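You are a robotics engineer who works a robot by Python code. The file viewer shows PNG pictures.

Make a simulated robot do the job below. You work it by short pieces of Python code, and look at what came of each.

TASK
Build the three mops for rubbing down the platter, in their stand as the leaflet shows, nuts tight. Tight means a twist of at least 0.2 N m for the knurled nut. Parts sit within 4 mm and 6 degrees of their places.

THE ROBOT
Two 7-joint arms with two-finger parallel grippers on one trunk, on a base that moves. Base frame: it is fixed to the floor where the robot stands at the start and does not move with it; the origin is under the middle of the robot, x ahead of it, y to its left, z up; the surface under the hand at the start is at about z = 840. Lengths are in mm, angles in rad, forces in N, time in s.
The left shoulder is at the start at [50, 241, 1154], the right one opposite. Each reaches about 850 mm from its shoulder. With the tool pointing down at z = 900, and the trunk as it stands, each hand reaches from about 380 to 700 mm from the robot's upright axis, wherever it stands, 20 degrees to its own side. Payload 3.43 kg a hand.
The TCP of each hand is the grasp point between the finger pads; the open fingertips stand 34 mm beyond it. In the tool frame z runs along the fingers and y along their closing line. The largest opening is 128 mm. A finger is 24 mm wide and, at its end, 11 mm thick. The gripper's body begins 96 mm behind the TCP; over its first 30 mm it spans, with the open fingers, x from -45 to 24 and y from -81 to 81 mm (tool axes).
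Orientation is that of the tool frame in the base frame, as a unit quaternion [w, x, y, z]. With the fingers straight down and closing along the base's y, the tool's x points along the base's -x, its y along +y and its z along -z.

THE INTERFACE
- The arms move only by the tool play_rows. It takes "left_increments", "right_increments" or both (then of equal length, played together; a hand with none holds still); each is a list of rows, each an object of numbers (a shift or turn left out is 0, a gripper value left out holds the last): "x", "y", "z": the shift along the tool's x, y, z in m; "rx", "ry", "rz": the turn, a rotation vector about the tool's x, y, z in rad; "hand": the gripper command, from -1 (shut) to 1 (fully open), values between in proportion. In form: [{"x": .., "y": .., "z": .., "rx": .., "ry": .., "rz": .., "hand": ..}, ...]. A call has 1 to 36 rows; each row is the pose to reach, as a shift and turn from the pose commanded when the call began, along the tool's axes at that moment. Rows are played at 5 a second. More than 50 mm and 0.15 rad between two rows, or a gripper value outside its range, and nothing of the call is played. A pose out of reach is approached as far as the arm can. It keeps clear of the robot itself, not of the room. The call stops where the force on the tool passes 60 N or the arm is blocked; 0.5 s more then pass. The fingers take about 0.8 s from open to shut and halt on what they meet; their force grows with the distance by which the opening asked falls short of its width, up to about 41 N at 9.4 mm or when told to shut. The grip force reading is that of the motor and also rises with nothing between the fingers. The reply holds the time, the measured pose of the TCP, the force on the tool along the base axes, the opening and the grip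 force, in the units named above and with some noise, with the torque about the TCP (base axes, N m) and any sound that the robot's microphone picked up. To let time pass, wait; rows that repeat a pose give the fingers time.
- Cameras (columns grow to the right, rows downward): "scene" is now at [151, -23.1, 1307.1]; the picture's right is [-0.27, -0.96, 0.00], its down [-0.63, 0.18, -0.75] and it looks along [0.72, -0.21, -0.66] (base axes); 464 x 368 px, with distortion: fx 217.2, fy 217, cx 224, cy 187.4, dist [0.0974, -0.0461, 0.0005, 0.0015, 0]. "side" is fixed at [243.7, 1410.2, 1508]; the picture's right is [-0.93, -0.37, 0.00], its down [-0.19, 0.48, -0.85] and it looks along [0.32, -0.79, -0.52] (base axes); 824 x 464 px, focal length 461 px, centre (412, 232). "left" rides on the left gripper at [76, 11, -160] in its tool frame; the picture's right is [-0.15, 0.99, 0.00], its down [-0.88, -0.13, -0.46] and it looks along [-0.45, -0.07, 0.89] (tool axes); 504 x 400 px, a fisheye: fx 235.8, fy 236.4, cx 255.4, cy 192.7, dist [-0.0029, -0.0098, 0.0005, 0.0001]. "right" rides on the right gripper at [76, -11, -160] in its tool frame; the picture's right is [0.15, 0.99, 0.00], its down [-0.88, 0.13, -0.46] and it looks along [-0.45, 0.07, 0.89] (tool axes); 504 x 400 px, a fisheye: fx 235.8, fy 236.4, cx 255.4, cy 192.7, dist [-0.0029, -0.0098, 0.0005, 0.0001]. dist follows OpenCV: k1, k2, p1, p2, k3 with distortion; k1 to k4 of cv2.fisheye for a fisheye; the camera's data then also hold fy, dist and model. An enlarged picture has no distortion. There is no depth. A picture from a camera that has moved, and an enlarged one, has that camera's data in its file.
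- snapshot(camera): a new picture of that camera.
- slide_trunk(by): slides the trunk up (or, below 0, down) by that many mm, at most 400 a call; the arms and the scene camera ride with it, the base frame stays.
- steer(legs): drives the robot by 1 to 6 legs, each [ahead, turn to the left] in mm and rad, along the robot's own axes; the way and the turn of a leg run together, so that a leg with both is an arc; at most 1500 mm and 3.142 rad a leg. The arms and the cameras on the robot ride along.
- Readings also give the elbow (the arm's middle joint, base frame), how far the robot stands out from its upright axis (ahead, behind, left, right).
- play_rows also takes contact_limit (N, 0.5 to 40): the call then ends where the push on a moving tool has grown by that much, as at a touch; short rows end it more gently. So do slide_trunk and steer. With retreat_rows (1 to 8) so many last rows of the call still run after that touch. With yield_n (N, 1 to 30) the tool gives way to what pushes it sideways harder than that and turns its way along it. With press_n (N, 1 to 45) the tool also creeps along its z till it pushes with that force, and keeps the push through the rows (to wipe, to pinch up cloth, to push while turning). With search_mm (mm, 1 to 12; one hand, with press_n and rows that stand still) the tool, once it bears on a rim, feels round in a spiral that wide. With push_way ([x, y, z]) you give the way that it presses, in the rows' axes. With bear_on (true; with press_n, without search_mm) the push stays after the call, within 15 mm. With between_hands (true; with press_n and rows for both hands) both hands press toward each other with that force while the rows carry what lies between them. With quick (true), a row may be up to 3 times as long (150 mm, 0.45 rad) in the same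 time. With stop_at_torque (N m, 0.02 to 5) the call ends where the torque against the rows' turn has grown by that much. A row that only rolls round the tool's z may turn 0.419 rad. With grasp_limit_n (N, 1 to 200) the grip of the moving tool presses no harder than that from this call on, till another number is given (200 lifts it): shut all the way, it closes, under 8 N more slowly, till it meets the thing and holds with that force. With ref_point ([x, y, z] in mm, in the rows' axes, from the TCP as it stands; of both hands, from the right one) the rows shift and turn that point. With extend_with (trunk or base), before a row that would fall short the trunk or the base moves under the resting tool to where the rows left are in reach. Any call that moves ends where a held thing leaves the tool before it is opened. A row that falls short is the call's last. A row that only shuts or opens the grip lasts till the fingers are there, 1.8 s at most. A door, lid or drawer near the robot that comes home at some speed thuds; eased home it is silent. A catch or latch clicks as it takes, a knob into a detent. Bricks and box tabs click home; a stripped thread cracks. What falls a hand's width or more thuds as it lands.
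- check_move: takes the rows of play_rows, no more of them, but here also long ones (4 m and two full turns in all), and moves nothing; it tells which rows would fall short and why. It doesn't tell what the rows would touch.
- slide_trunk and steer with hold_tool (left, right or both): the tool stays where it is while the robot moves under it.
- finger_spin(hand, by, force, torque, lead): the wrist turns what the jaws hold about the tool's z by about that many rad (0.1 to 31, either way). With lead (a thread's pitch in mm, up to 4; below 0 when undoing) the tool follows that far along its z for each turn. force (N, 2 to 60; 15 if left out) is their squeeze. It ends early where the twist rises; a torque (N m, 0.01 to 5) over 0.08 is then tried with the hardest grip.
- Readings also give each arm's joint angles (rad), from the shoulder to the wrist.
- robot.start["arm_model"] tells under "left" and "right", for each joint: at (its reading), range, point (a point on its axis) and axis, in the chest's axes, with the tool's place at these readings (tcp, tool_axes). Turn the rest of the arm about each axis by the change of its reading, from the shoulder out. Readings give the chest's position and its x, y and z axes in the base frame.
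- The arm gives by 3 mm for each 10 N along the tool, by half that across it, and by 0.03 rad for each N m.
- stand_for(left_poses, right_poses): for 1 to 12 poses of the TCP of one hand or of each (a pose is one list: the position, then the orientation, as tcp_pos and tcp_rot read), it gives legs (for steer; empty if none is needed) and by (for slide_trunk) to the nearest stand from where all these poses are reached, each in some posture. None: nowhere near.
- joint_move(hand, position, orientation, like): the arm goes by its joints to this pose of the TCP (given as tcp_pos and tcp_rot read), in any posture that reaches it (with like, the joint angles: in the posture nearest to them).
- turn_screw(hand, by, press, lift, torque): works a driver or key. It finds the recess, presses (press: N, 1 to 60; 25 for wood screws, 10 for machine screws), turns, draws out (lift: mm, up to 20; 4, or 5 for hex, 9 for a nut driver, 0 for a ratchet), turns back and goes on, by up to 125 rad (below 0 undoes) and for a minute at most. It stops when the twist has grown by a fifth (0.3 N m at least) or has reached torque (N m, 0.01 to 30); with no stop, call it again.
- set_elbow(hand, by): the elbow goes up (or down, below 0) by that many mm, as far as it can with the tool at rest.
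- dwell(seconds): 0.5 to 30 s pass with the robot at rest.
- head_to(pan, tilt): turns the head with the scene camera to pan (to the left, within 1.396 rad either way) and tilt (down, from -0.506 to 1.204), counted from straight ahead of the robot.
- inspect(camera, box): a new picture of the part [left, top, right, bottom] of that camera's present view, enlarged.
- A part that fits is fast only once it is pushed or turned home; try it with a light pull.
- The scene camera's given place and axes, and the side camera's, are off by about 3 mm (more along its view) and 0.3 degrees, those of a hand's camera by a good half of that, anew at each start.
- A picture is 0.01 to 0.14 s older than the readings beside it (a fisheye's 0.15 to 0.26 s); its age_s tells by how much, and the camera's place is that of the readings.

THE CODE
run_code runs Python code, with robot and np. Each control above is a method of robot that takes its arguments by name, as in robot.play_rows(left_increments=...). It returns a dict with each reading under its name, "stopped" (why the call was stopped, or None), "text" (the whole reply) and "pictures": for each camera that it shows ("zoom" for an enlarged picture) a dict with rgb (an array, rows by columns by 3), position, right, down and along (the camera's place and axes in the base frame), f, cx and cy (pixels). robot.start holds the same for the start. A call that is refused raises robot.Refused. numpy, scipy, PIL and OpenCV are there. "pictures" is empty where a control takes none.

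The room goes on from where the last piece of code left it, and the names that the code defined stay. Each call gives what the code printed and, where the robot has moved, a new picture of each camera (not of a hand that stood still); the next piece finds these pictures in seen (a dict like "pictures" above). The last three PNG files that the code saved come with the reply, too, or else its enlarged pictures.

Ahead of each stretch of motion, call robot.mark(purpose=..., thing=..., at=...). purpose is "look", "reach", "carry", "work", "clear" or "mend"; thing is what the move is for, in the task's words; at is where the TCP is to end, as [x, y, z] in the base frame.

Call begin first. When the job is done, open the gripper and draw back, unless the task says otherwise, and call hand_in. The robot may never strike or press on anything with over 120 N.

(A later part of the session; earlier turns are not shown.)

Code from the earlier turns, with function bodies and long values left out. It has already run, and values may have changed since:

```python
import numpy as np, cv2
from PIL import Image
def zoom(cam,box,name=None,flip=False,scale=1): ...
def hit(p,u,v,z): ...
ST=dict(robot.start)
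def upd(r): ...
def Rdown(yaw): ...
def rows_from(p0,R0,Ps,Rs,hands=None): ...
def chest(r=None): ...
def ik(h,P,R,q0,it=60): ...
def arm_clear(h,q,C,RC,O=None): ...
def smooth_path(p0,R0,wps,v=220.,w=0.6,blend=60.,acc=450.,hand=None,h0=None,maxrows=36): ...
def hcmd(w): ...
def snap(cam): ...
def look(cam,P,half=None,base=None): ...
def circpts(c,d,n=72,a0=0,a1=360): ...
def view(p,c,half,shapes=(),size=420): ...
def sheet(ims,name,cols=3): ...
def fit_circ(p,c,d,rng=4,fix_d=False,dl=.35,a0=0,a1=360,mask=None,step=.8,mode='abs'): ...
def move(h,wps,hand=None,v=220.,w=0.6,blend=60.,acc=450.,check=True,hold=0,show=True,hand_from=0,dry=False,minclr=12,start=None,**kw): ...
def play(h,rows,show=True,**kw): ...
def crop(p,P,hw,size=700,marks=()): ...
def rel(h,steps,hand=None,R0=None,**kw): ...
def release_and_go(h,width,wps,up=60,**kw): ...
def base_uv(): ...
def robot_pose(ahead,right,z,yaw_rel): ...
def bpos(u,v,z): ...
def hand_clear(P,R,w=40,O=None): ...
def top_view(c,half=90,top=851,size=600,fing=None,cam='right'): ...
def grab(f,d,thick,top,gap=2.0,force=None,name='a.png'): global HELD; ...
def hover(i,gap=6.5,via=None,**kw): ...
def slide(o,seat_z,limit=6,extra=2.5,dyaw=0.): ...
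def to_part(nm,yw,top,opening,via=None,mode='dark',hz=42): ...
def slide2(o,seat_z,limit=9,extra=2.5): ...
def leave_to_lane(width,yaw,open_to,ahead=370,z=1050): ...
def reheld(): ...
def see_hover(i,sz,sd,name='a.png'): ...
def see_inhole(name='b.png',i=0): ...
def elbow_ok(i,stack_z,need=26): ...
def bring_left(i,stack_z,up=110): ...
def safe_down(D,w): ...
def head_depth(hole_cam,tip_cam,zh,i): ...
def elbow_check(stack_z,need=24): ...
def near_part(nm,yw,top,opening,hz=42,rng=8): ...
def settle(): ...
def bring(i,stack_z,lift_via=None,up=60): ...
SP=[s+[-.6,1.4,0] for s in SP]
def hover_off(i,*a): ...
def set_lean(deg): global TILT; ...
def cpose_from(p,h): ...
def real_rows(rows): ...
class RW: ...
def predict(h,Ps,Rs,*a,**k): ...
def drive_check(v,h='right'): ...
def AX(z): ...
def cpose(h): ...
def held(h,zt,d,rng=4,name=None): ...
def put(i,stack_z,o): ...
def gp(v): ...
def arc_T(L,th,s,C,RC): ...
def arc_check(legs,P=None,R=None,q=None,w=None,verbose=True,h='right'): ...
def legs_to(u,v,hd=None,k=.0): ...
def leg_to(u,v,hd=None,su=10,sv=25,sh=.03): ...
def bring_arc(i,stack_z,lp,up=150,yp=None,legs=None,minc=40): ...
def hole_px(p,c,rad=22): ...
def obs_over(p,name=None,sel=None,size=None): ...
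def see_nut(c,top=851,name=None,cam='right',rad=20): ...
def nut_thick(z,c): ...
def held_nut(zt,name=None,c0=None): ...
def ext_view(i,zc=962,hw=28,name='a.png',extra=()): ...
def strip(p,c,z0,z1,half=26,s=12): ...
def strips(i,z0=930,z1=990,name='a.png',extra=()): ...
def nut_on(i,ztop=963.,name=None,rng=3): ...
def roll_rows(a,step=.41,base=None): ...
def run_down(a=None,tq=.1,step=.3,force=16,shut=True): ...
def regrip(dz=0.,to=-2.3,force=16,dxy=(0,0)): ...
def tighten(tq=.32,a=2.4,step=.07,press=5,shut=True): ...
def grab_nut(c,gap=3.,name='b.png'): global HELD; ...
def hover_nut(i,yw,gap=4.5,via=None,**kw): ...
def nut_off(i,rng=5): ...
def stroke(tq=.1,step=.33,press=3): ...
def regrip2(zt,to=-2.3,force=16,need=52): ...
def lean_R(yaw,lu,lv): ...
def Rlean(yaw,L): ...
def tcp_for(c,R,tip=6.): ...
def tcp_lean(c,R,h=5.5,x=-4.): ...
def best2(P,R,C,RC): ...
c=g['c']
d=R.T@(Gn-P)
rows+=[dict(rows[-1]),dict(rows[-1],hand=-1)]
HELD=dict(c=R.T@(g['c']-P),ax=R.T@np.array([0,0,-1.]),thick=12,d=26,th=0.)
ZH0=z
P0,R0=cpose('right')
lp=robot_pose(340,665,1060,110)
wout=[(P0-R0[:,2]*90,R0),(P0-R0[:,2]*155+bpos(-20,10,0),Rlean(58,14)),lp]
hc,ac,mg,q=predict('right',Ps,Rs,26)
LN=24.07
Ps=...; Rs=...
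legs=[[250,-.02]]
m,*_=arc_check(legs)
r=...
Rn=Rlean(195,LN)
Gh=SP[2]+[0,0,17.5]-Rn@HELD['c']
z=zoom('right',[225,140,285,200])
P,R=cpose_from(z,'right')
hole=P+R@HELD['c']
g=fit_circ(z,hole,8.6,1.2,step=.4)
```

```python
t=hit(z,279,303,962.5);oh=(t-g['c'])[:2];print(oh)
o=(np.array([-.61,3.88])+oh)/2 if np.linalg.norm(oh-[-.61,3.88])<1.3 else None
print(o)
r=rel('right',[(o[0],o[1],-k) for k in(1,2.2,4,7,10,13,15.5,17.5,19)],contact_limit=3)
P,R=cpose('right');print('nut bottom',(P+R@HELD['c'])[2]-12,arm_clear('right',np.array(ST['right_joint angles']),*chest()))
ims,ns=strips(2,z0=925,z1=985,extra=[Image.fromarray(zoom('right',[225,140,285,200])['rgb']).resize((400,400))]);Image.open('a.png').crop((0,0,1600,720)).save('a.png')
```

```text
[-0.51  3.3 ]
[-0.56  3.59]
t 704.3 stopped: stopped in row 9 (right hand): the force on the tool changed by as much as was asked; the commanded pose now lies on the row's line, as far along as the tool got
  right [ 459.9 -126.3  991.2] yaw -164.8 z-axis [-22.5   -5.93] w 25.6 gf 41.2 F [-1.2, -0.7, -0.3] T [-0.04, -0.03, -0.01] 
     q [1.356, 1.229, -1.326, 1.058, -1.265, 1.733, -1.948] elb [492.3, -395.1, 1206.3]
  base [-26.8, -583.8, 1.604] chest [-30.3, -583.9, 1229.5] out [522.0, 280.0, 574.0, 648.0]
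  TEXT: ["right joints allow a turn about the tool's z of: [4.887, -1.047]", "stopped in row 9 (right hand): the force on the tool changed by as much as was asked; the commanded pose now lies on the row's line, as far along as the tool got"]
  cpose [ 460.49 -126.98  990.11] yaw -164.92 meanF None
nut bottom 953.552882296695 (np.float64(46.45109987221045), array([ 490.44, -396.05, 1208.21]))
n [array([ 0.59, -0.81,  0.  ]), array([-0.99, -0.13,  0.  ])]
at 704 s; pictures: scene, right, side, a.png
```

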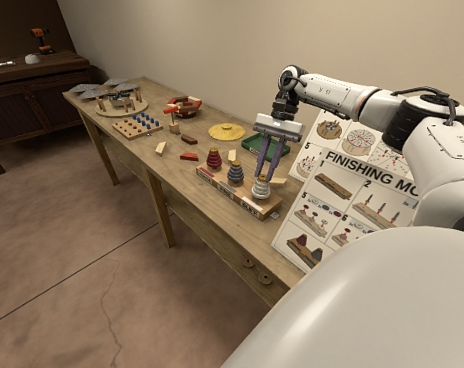

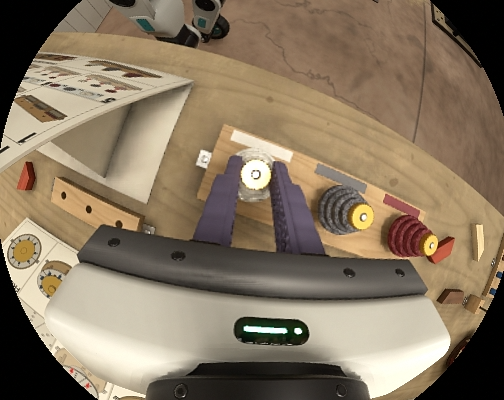

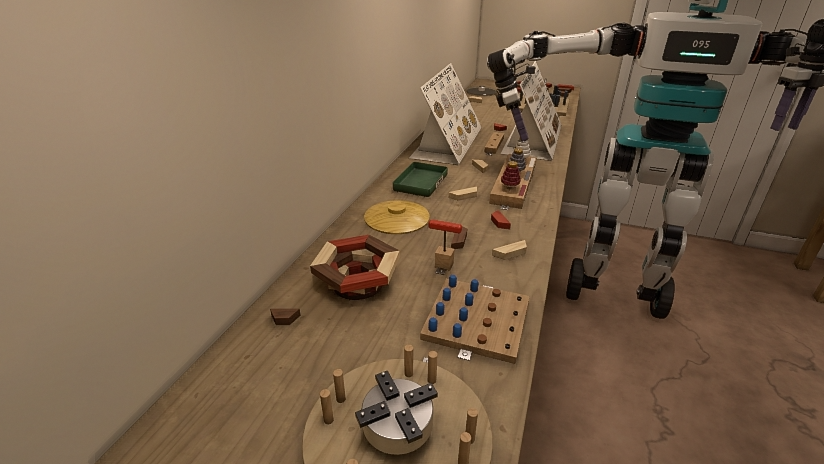

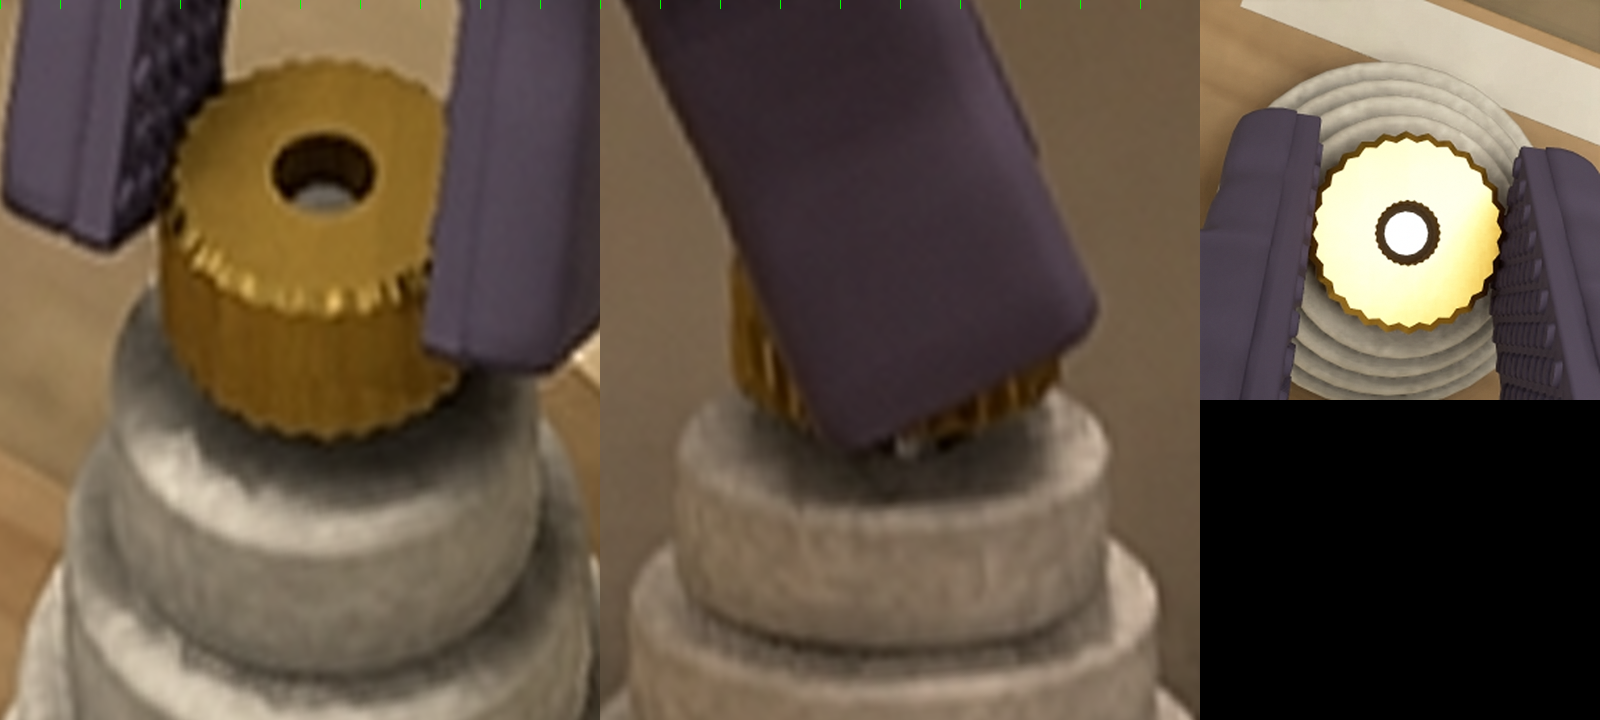

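```python
robot.mark(purpose='work',thing='screw down the third knurled nut',at=[451,-129,985])
P0,R0=cpose('right');top=P0+R0@HELD['c'];Rn=Rdown(226);Pn=top-Rn@np.r_[AX(26),26.]
Ps,Rs,_=smooth_path(P0,R0,[(Pn,Rn)],120,.55,20,300)
Ps=[p+[0,0,2.5*np.sin(np.pi*(k+1)/len(Ps))] for k,p in enumerate(Ps)]
hc,ac,mg,q=predict('right',Ps,Rs,40)
rows=[dict(hand=hcmd(39))]+rows_from(P0,R0,Ps,Rs,None)
t=robot.check_move(right_increments=rows)['text'];print(t)
if min(hc,ac)<25 or 'every row is in reach' not in t: raise RuntimeError('check')
r=play('right',rows,contact_limit=None) if False else play('right',rows)
r=upd(robot.set_elbow(hand='right',by=70));print('elbow up',r['right_elbow'],r['right_joint angles'],arm_clear('right',np.array(ST['right_joint angles']),*chest()))
off,zt,im=nut_on(2,top[2])
ims,ns=strips(2,z0=925,z1=985,extra=[im.resize((400,400))]);Image.open('a.png').crop((0,0,1600,720)).save('a.png')
```

```text
pred: rows 9 hand clr 60 arm clr 47 margin 0.28 [ 1.39  1.34 -1.36  1.55 -1.61  1.61 -2.14] [ 503. -426. 1218.]
every row is in reach
t 707.2 stopped: None
  right [ 451.6 -129.2  992. ] yaw -134.1 z-axis [0.21 0.09] w 39.0 gf 0.1 F [-0.1, 0.8, 0.4] T [-0.01, 0.02, -0.03] 
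     q [1.379, 1.339, -1.344, 1.55, -1.62, 1.609, -2.131] elb [502.9, -426.9, 1217.9]
  base [-26.8, -583.8, 1.604] chest [-30.3, -583.8, 1229.5] out [501.0, 280.0, 574.0, 593.0]
  TEXT: ["right joints allow a turn about the tool's z of: [5.061, -0.873]"]
elbow up [499.2, -421.2, 1287.7] [2.241, 1.255, -2.438, 1.548, -1.37, 1.358, -2.15] (np.float64(98.8765983921854), array([ 497.38, -421.24, 1287.44]))
nut off axis (tool) [0.74 1.22] zt 25.5 hole d 8.81 rim d 25.57
n [array([ 0.59, -0.81,  0.  ]), array([-0.99, -0.13,  0.  ])]
at 709 s; pictures: scene, right, side, a.png
```

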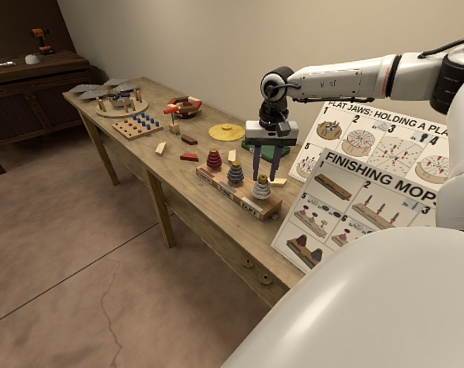

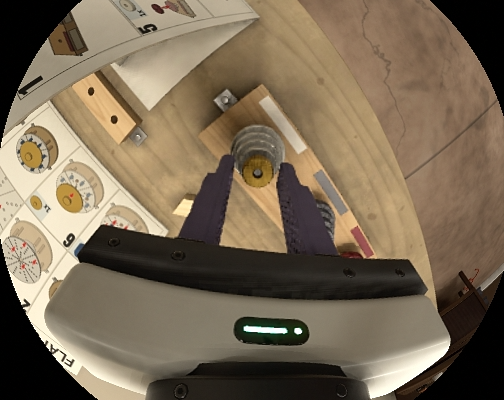

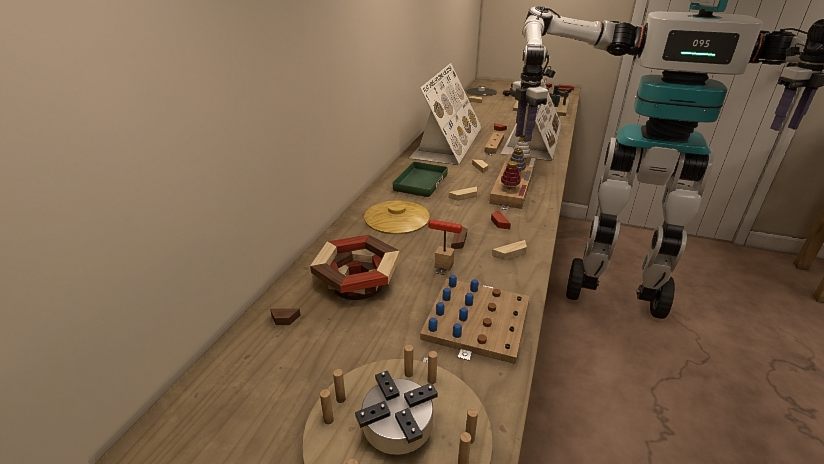

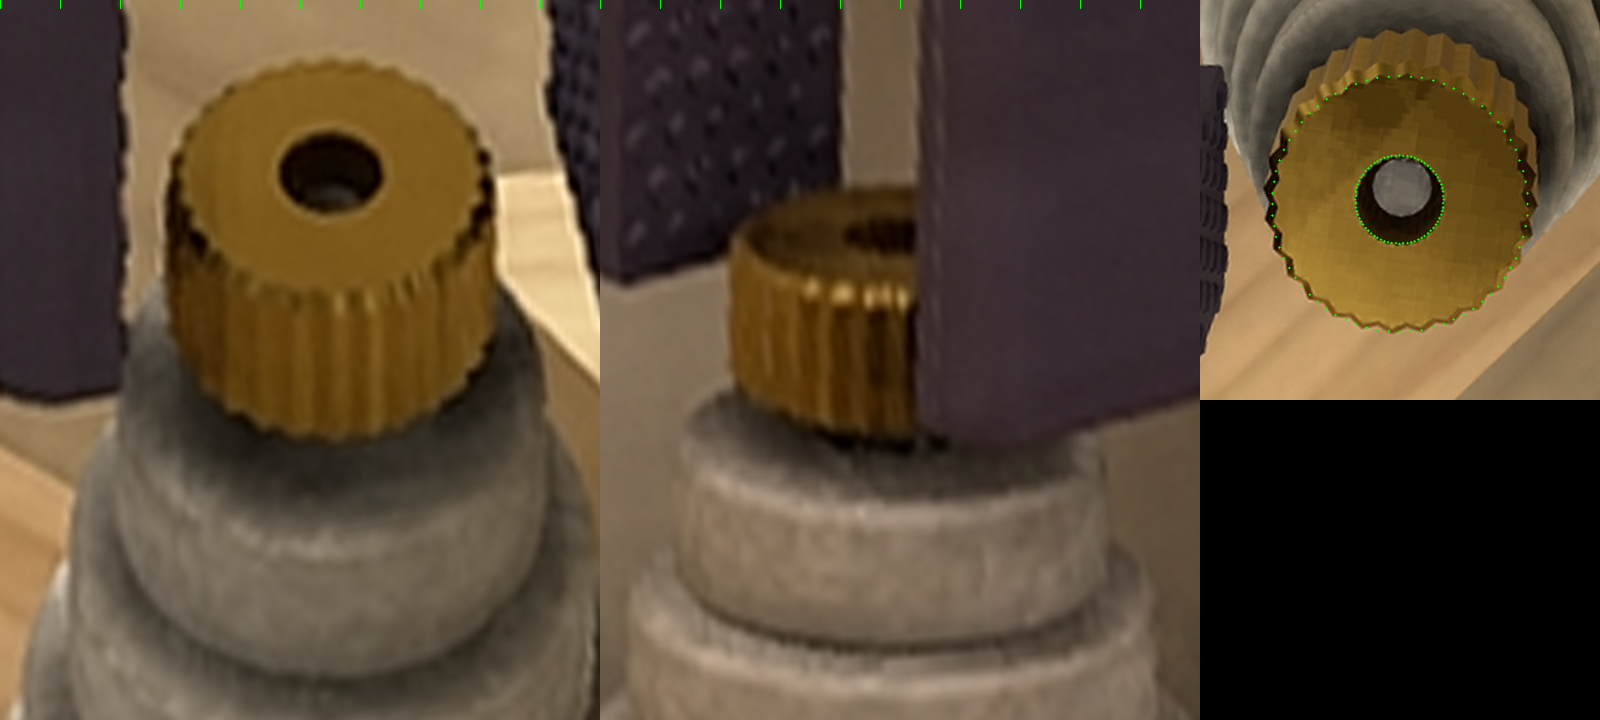

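```python
sh=dict(x=.0006,y=.0012,z=.001)
r=play('right',[sh,dict(sh,hand=-1)],show=False,grasp_limit_n=16);print(r['right_gripper_width'],r['right_grip_force'],r['right_ft_force'])
tot=0;r,d=stroke();tot+=d
for k in range(5):
    if r['stopped']: break
    regrip2(max(986.6,990.5-tot*.2),need=62);r,d=stroke();tot+=d
off,zt,im=nut_on(2,960.5)
ims,ns=strips(2,z0=925,z1=985,extra=[im.resize((400,400))]);Image.open('a.png').crop((0,0,1600,720)).save('a.png');print(tot,ST['right_joint angles'])
```

```text
26.3 14.2 [0.0, -0.2, 0.4]
t 714.2 turned 4.85 stopped False F [0.7, -0.2, 2.7] T [-0.04, 0.02, 0.03] w 26.3 z 989.1 elb [499.7, -423.1, 1270.1] clr 93
regrip None w 26.3 gf 16.3 F [-0.2, -0.8, -0.2] T [-0.01, -0.02, 0.04] z 988.4
t 722.8 turned 5.01 stopped False F [0.4, -0.4, 1.8] T [-0.02, 0.01, 0.09] w 26.3 z 987.1 elb [501.3, -424.3, 1238.9] clr 78
regrip None w 26.5 gf 15.8 F [0.4, -0.8, -0.7] T [-0.02, 0.0, 0.0] z 987.1
t 731.2 turned 5.02 stopped False F [1.0, 0.1, 1.8] T [0.0, 0.02, 0.02] w 26.1 z 986.6 elb [503.5, -424.1, 1224.6] clr 62
elbow up [498.9, -420.4, 1283.0] [2.182, 1.264, -2.377, 1.546, -1.388, 1.363, 2.684]
regrip None w 26.4 gf 15.4 F [-1.9, -1.0, -0.1] T [-0.05, 0.1, 0.01] z 986.7
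t 741.6 turned 5.00 stopped False F [-0.9, -0.5, 1.3] T [0.03, 0.07, -0.02] w 26.3 z 985.7 elb [501.4, -424.1, 1239.6] clr 75
regrip None w 26.3 gf 15.7 F [-0.6, 0.7, -0.1] T [0.02, 0.04, 0.03] z 985.6
t 750.6 turned 3.78 stopped True F [0.0, -0.2, 0.0] T [0.02, -0.03, -0.02] w 25.2 z 983.3 elb [502.8, -424.3, 1228.6] clr 64
nut off axis (tool) [-0.83 -0.06] zt 22.8 hole d 8.87 rim d 25.42
n [array([ 0.59, -0.81,  0.  ]), array([-0.99, -0.13,  0.  ])]
23.673 [1.518, 1.339, -1.543, 1.546, -1.585, 1.548, 1.477]
at 751 s; pictures: scene, right, side, a.png
```

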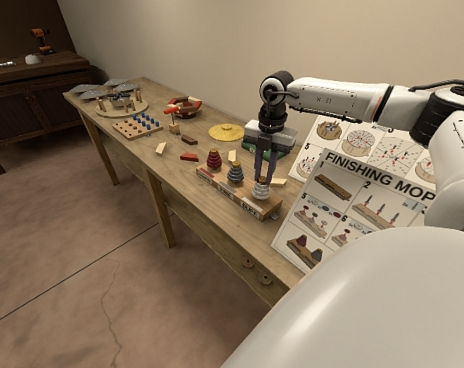

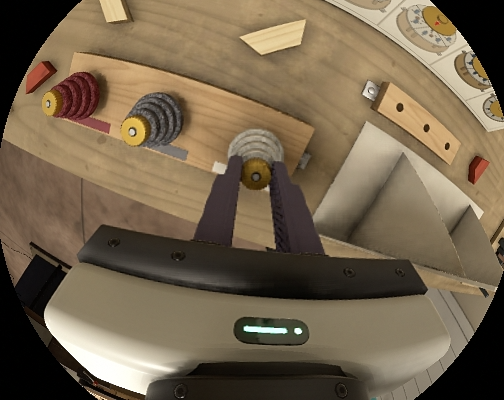

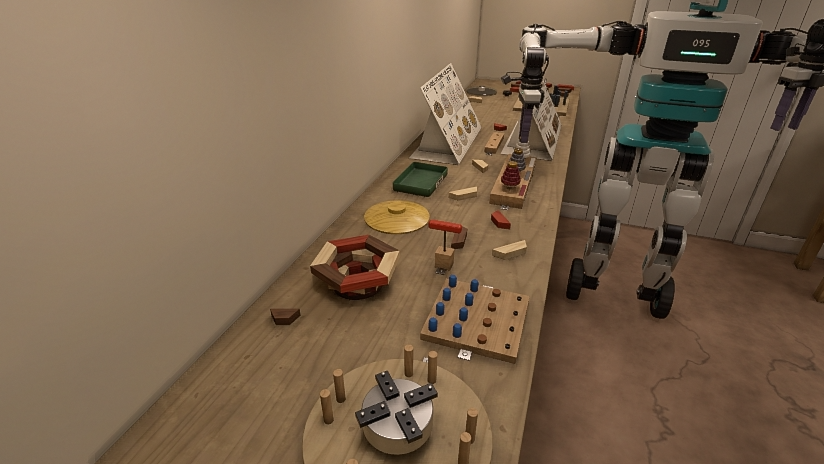

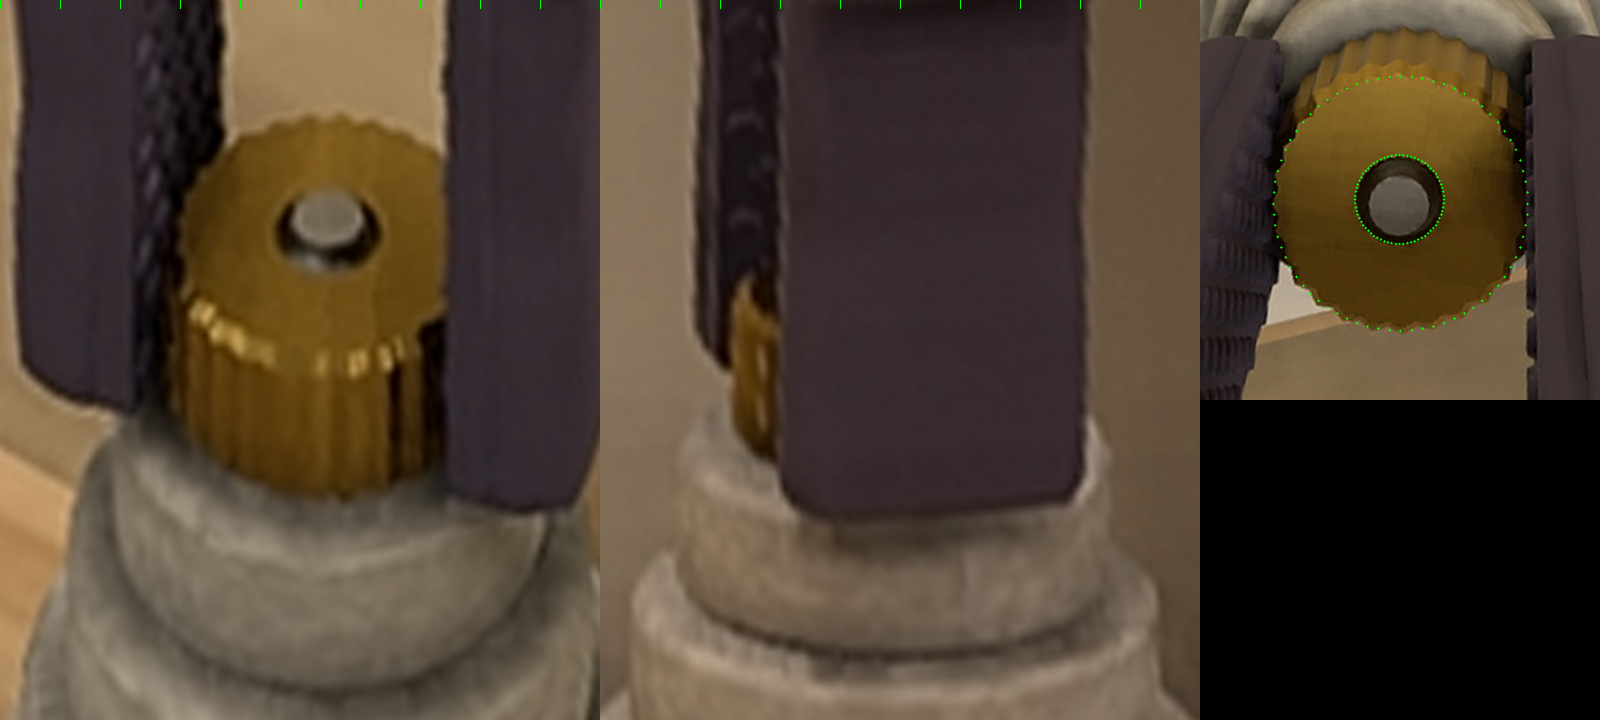

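```python
regrip2(986.3,to=-0.7,force=200,need=45)
r=tighten(tq=.33,a=3.1,step=.09,press=4,shut=False)
q7=ST['right_joint angles'][6]
r=play('right',roll_rows(.15,.05),show=False)
print('turned',r['right_joint angles'][6]-q7,r['right_wrist_torque'],r['right_ft_force'],cpose('right')[0],arm_clear('right',np.array(ST['right_joint angles']),*chest()))
```

```text
regrip None w 25.8 gf 41.2 F [-0.2, -0.6, 5.2] T [-0.08, -0.04, 0.01] z 989.9
t 762.5 turned 2.466 stopped stopped in row 30 (right hand): the torque grew by the amount asked; the commanded pose is now the measured one F [-0.3, 0.6, -0.3] T [0.0, 0.02, 0.09] w 25.1 z 988.2771006751093
["right joints allow a turn about the tool's z of: [1.222, -4.712]", 'stopped in row 30 (right hand): the torque grew by the amount asked; the commanded pose is now the measured one']
turned 0.14300000000000002 [0.03, 0.06, 0.26] [-2.2, 1.4, -2.0] [ 450.69 -129.19  988.92] (np.float64(58.53419882709724), array([ 503.14, -425.91, 1222.05]))
at 763 s; pictures: scene, right, side, a.png
```

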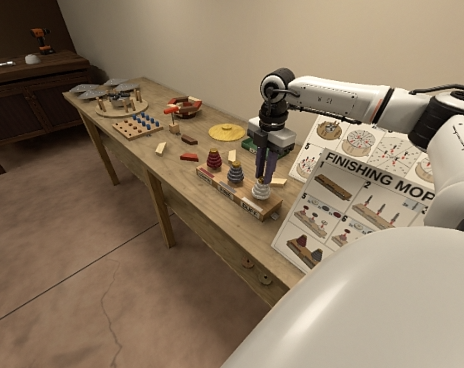

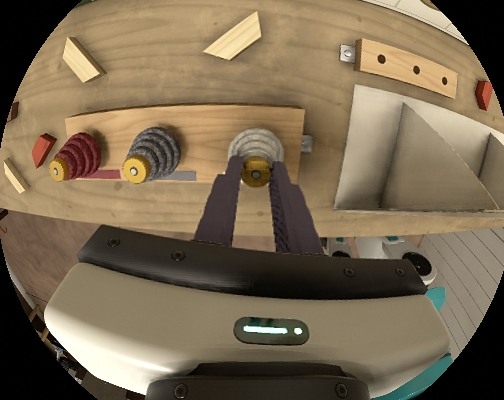

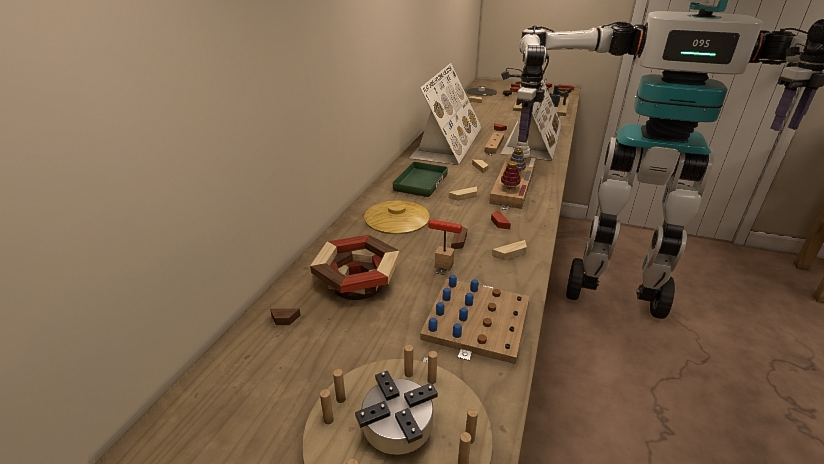

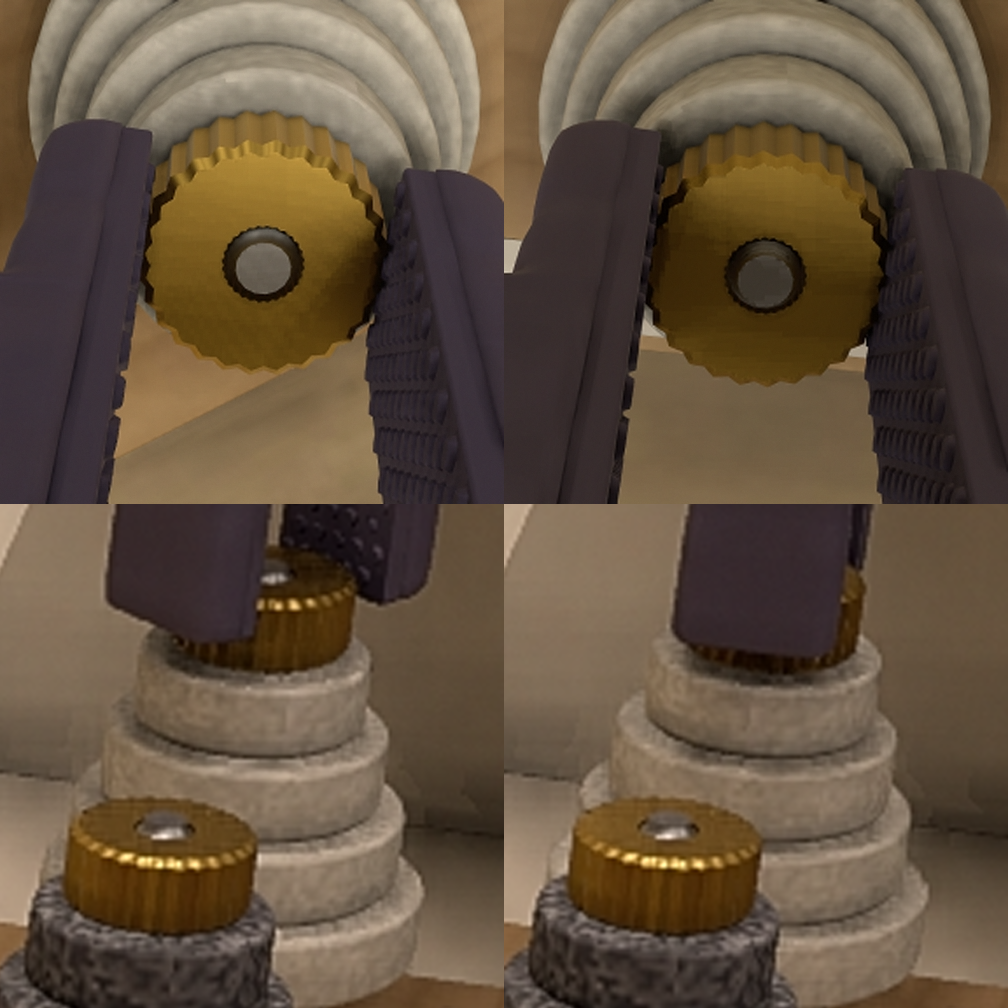

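```python
robot.mark(purpose='clear',thing='third knurled nut and the finished mops',at=[330,-110,1090])
release_and_go('right',60,[(bpos(320,-120,1090),Rdown(35))],up=60,show=True)
settle()
cc=np.array([448.7,-18.3,915.]);b=look('scene',cc,half=190);a=look('side',cc,half=130)
sheet([Image.fromarray(b['rgb']).resize((800,635),Image.LANCZOS),crop(a,cc,95,635)],'a.png')
ims=[]
for i in range(3):
    c=np.array([444.1+4.58*i,96.6-114.9*i,915.]);p=look('scene',c,half=70);A,n=strip(p,c,835,985,50,5);ims.append(Image.fromarray(A))
sheet(ims,'b.png')
ims=[]
for i in range(3):
    c=np.array([444.1+4.58*i,96.6-114.9*i,915.]);p=look('side',c);A,n=strip(p,c,845,985,50,5);ims.append(Image.fromarray(A))
sheet(ims,'c.png')
```

```text
pred: rows 10 hand clr 59 arm clr 60 margin 0.15 [ 1.59  1.09 -1.3   1.65 -1.54  1.85  1.56] [ 470. -357. 1242.]
t 766.4 stopped: None
  right [ 327.  -107.7 1091.1] yaw 34.6 z-axis [-0.07  0.22] w 59.9 gf 0.0 F [-0.3, -0.2, 0.3] T [0.01, -0.01, -0.04] 
     q [1.604, 1.094, -1.311, 1.644, -1.532, 1.855, 1.56] elb [470.2, -359.4, 1241.9]
  base [-26.8, -583.9, 1.604] chest [-29.9, -584.7, 1231.1] out [538.0, 280.0, 574.0, 573.0]
  TEXT: ["right joints allow a turn about the tool's z of: [1.396, -4.538]"]
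  cpose [ 326.29 -105.89 1090.28] yaw 34.40 tilt [-0.08  0.33]
at 767 s; pictures: scene, right, side, a.png, b.png, c.png
```

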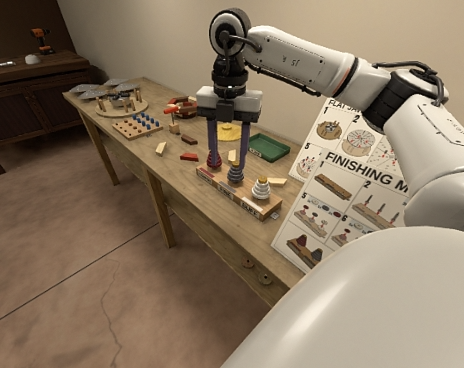

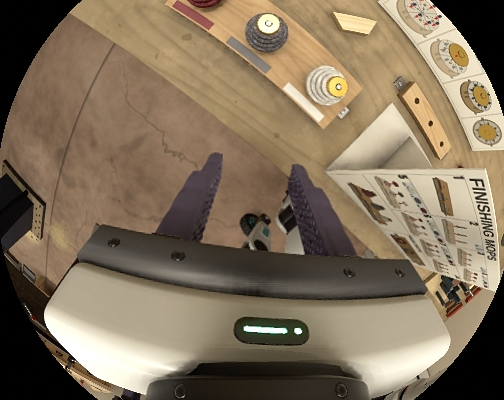

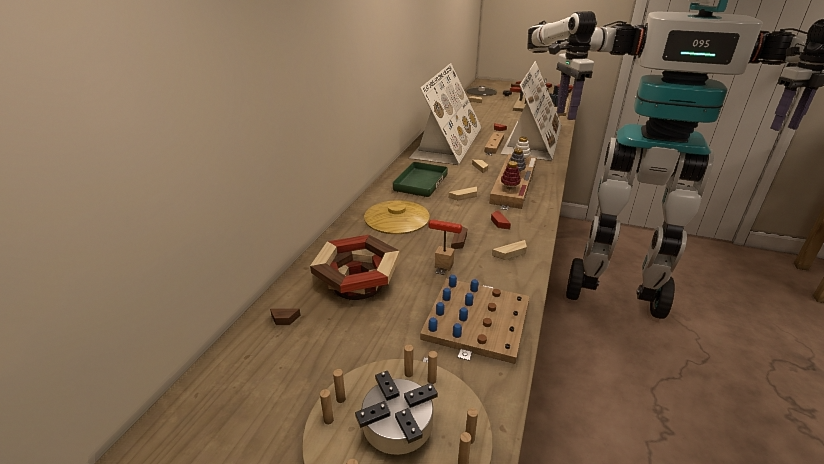

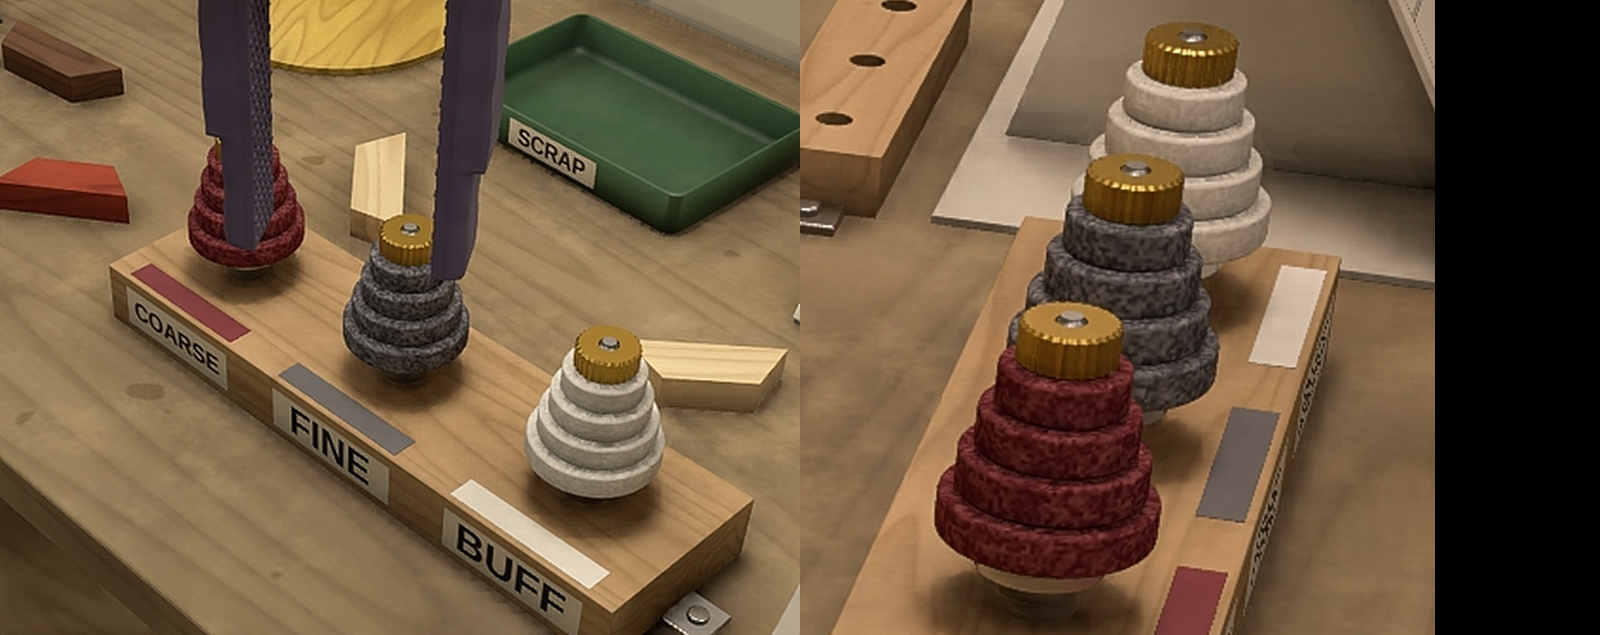

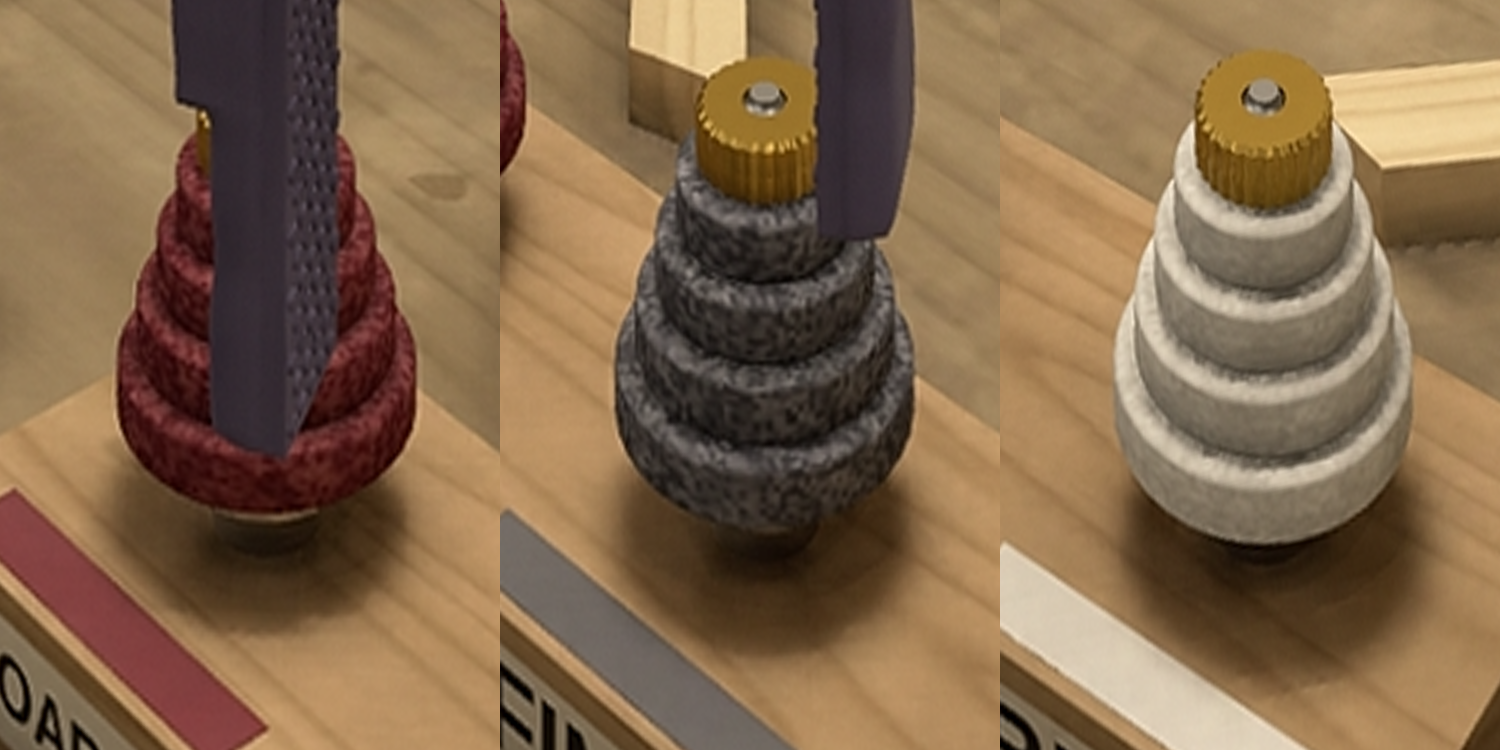

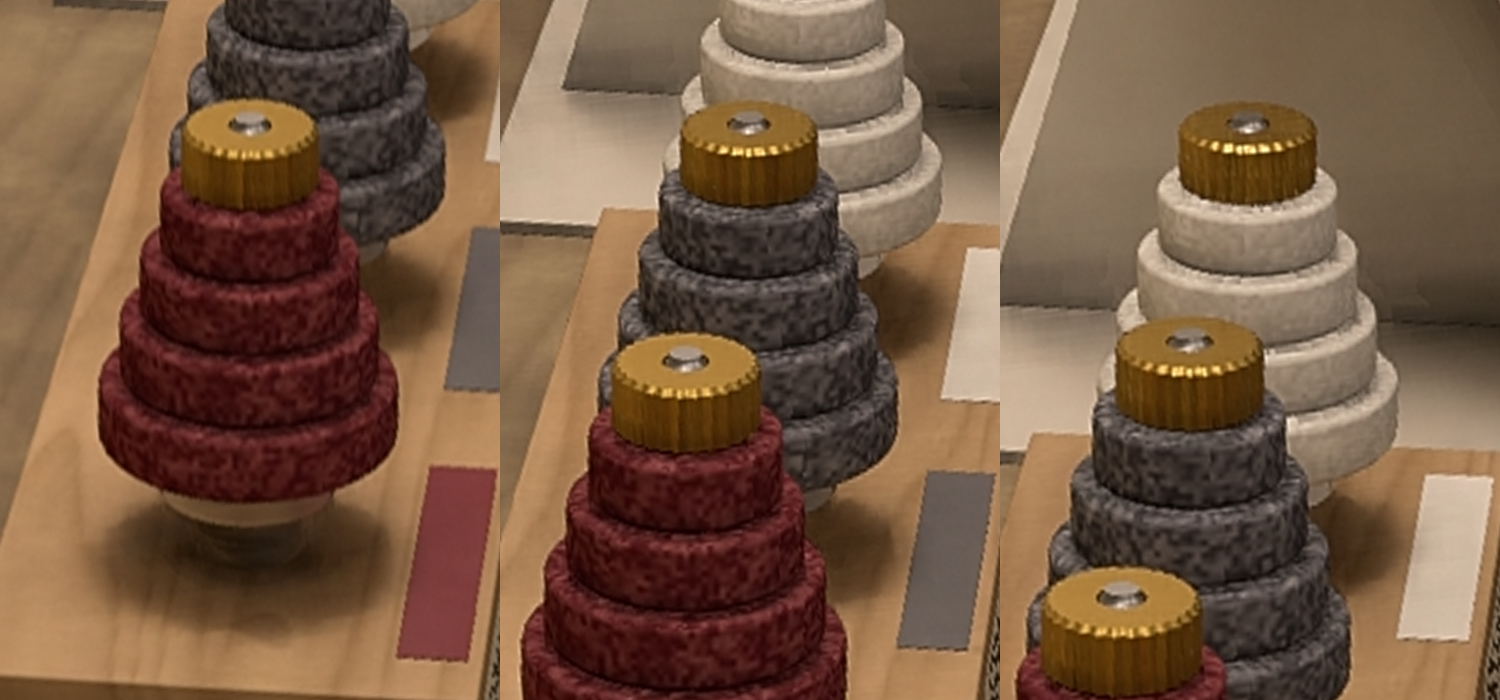

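```python
s0=robot.start['pictures']['side']['rgb'].astype(float);s1=snap('side')['rgb'].astype(float)
s1n=s1*(s0[300:,:300].mean((0,1))/s1[300:,:300].mean((0,1)))
D=cv2.GaussianBlur(np.abs(s1n-s0).max(2),(0,0),1)
f2=lambda a:Image.fromarray(np.clip(a,0,255).astype(np.uint8)[50:464,250:600]).resize((525,621),Image.LANCZOS)
sheet([f2(s0),f2(s1),f2(np.dstack([D*4]*3))],'a.png')
```

```text
at 767 s; pictures: a.png
```

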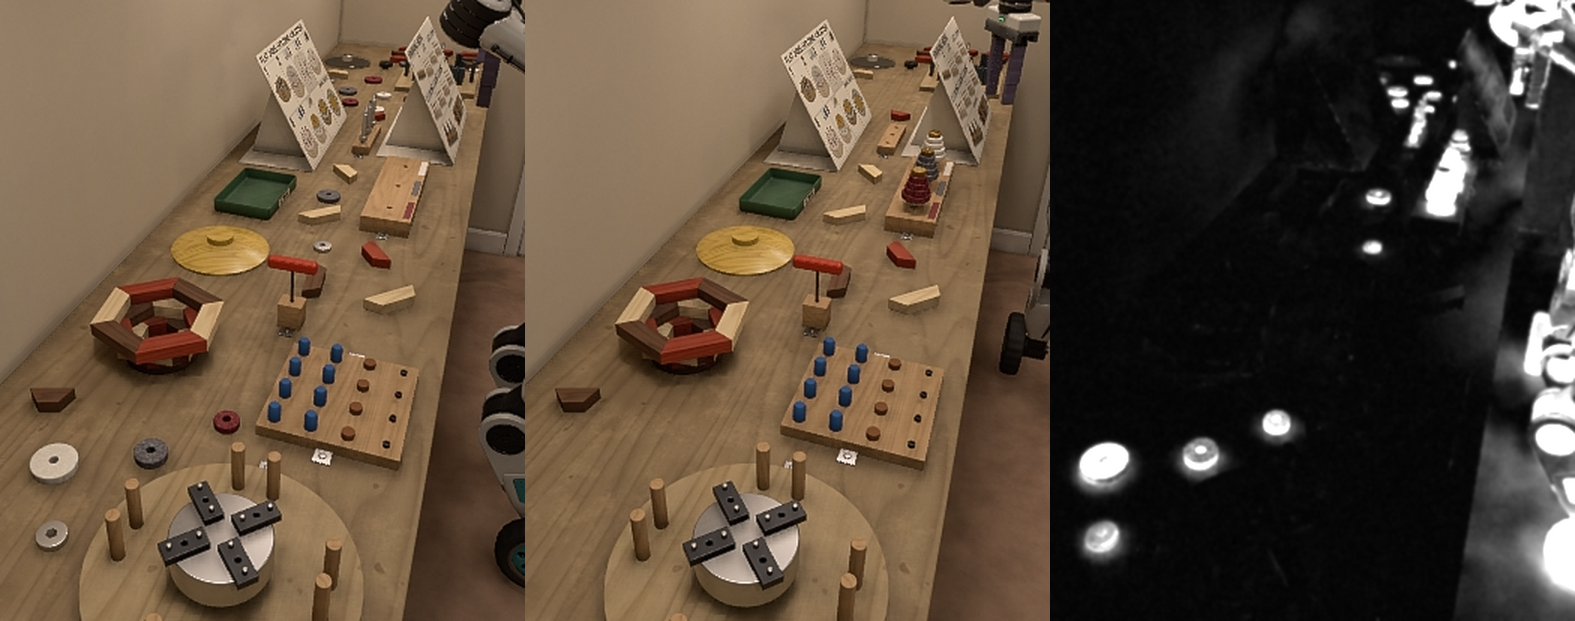

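Request:
hand_in()

```text
Handed in.
```

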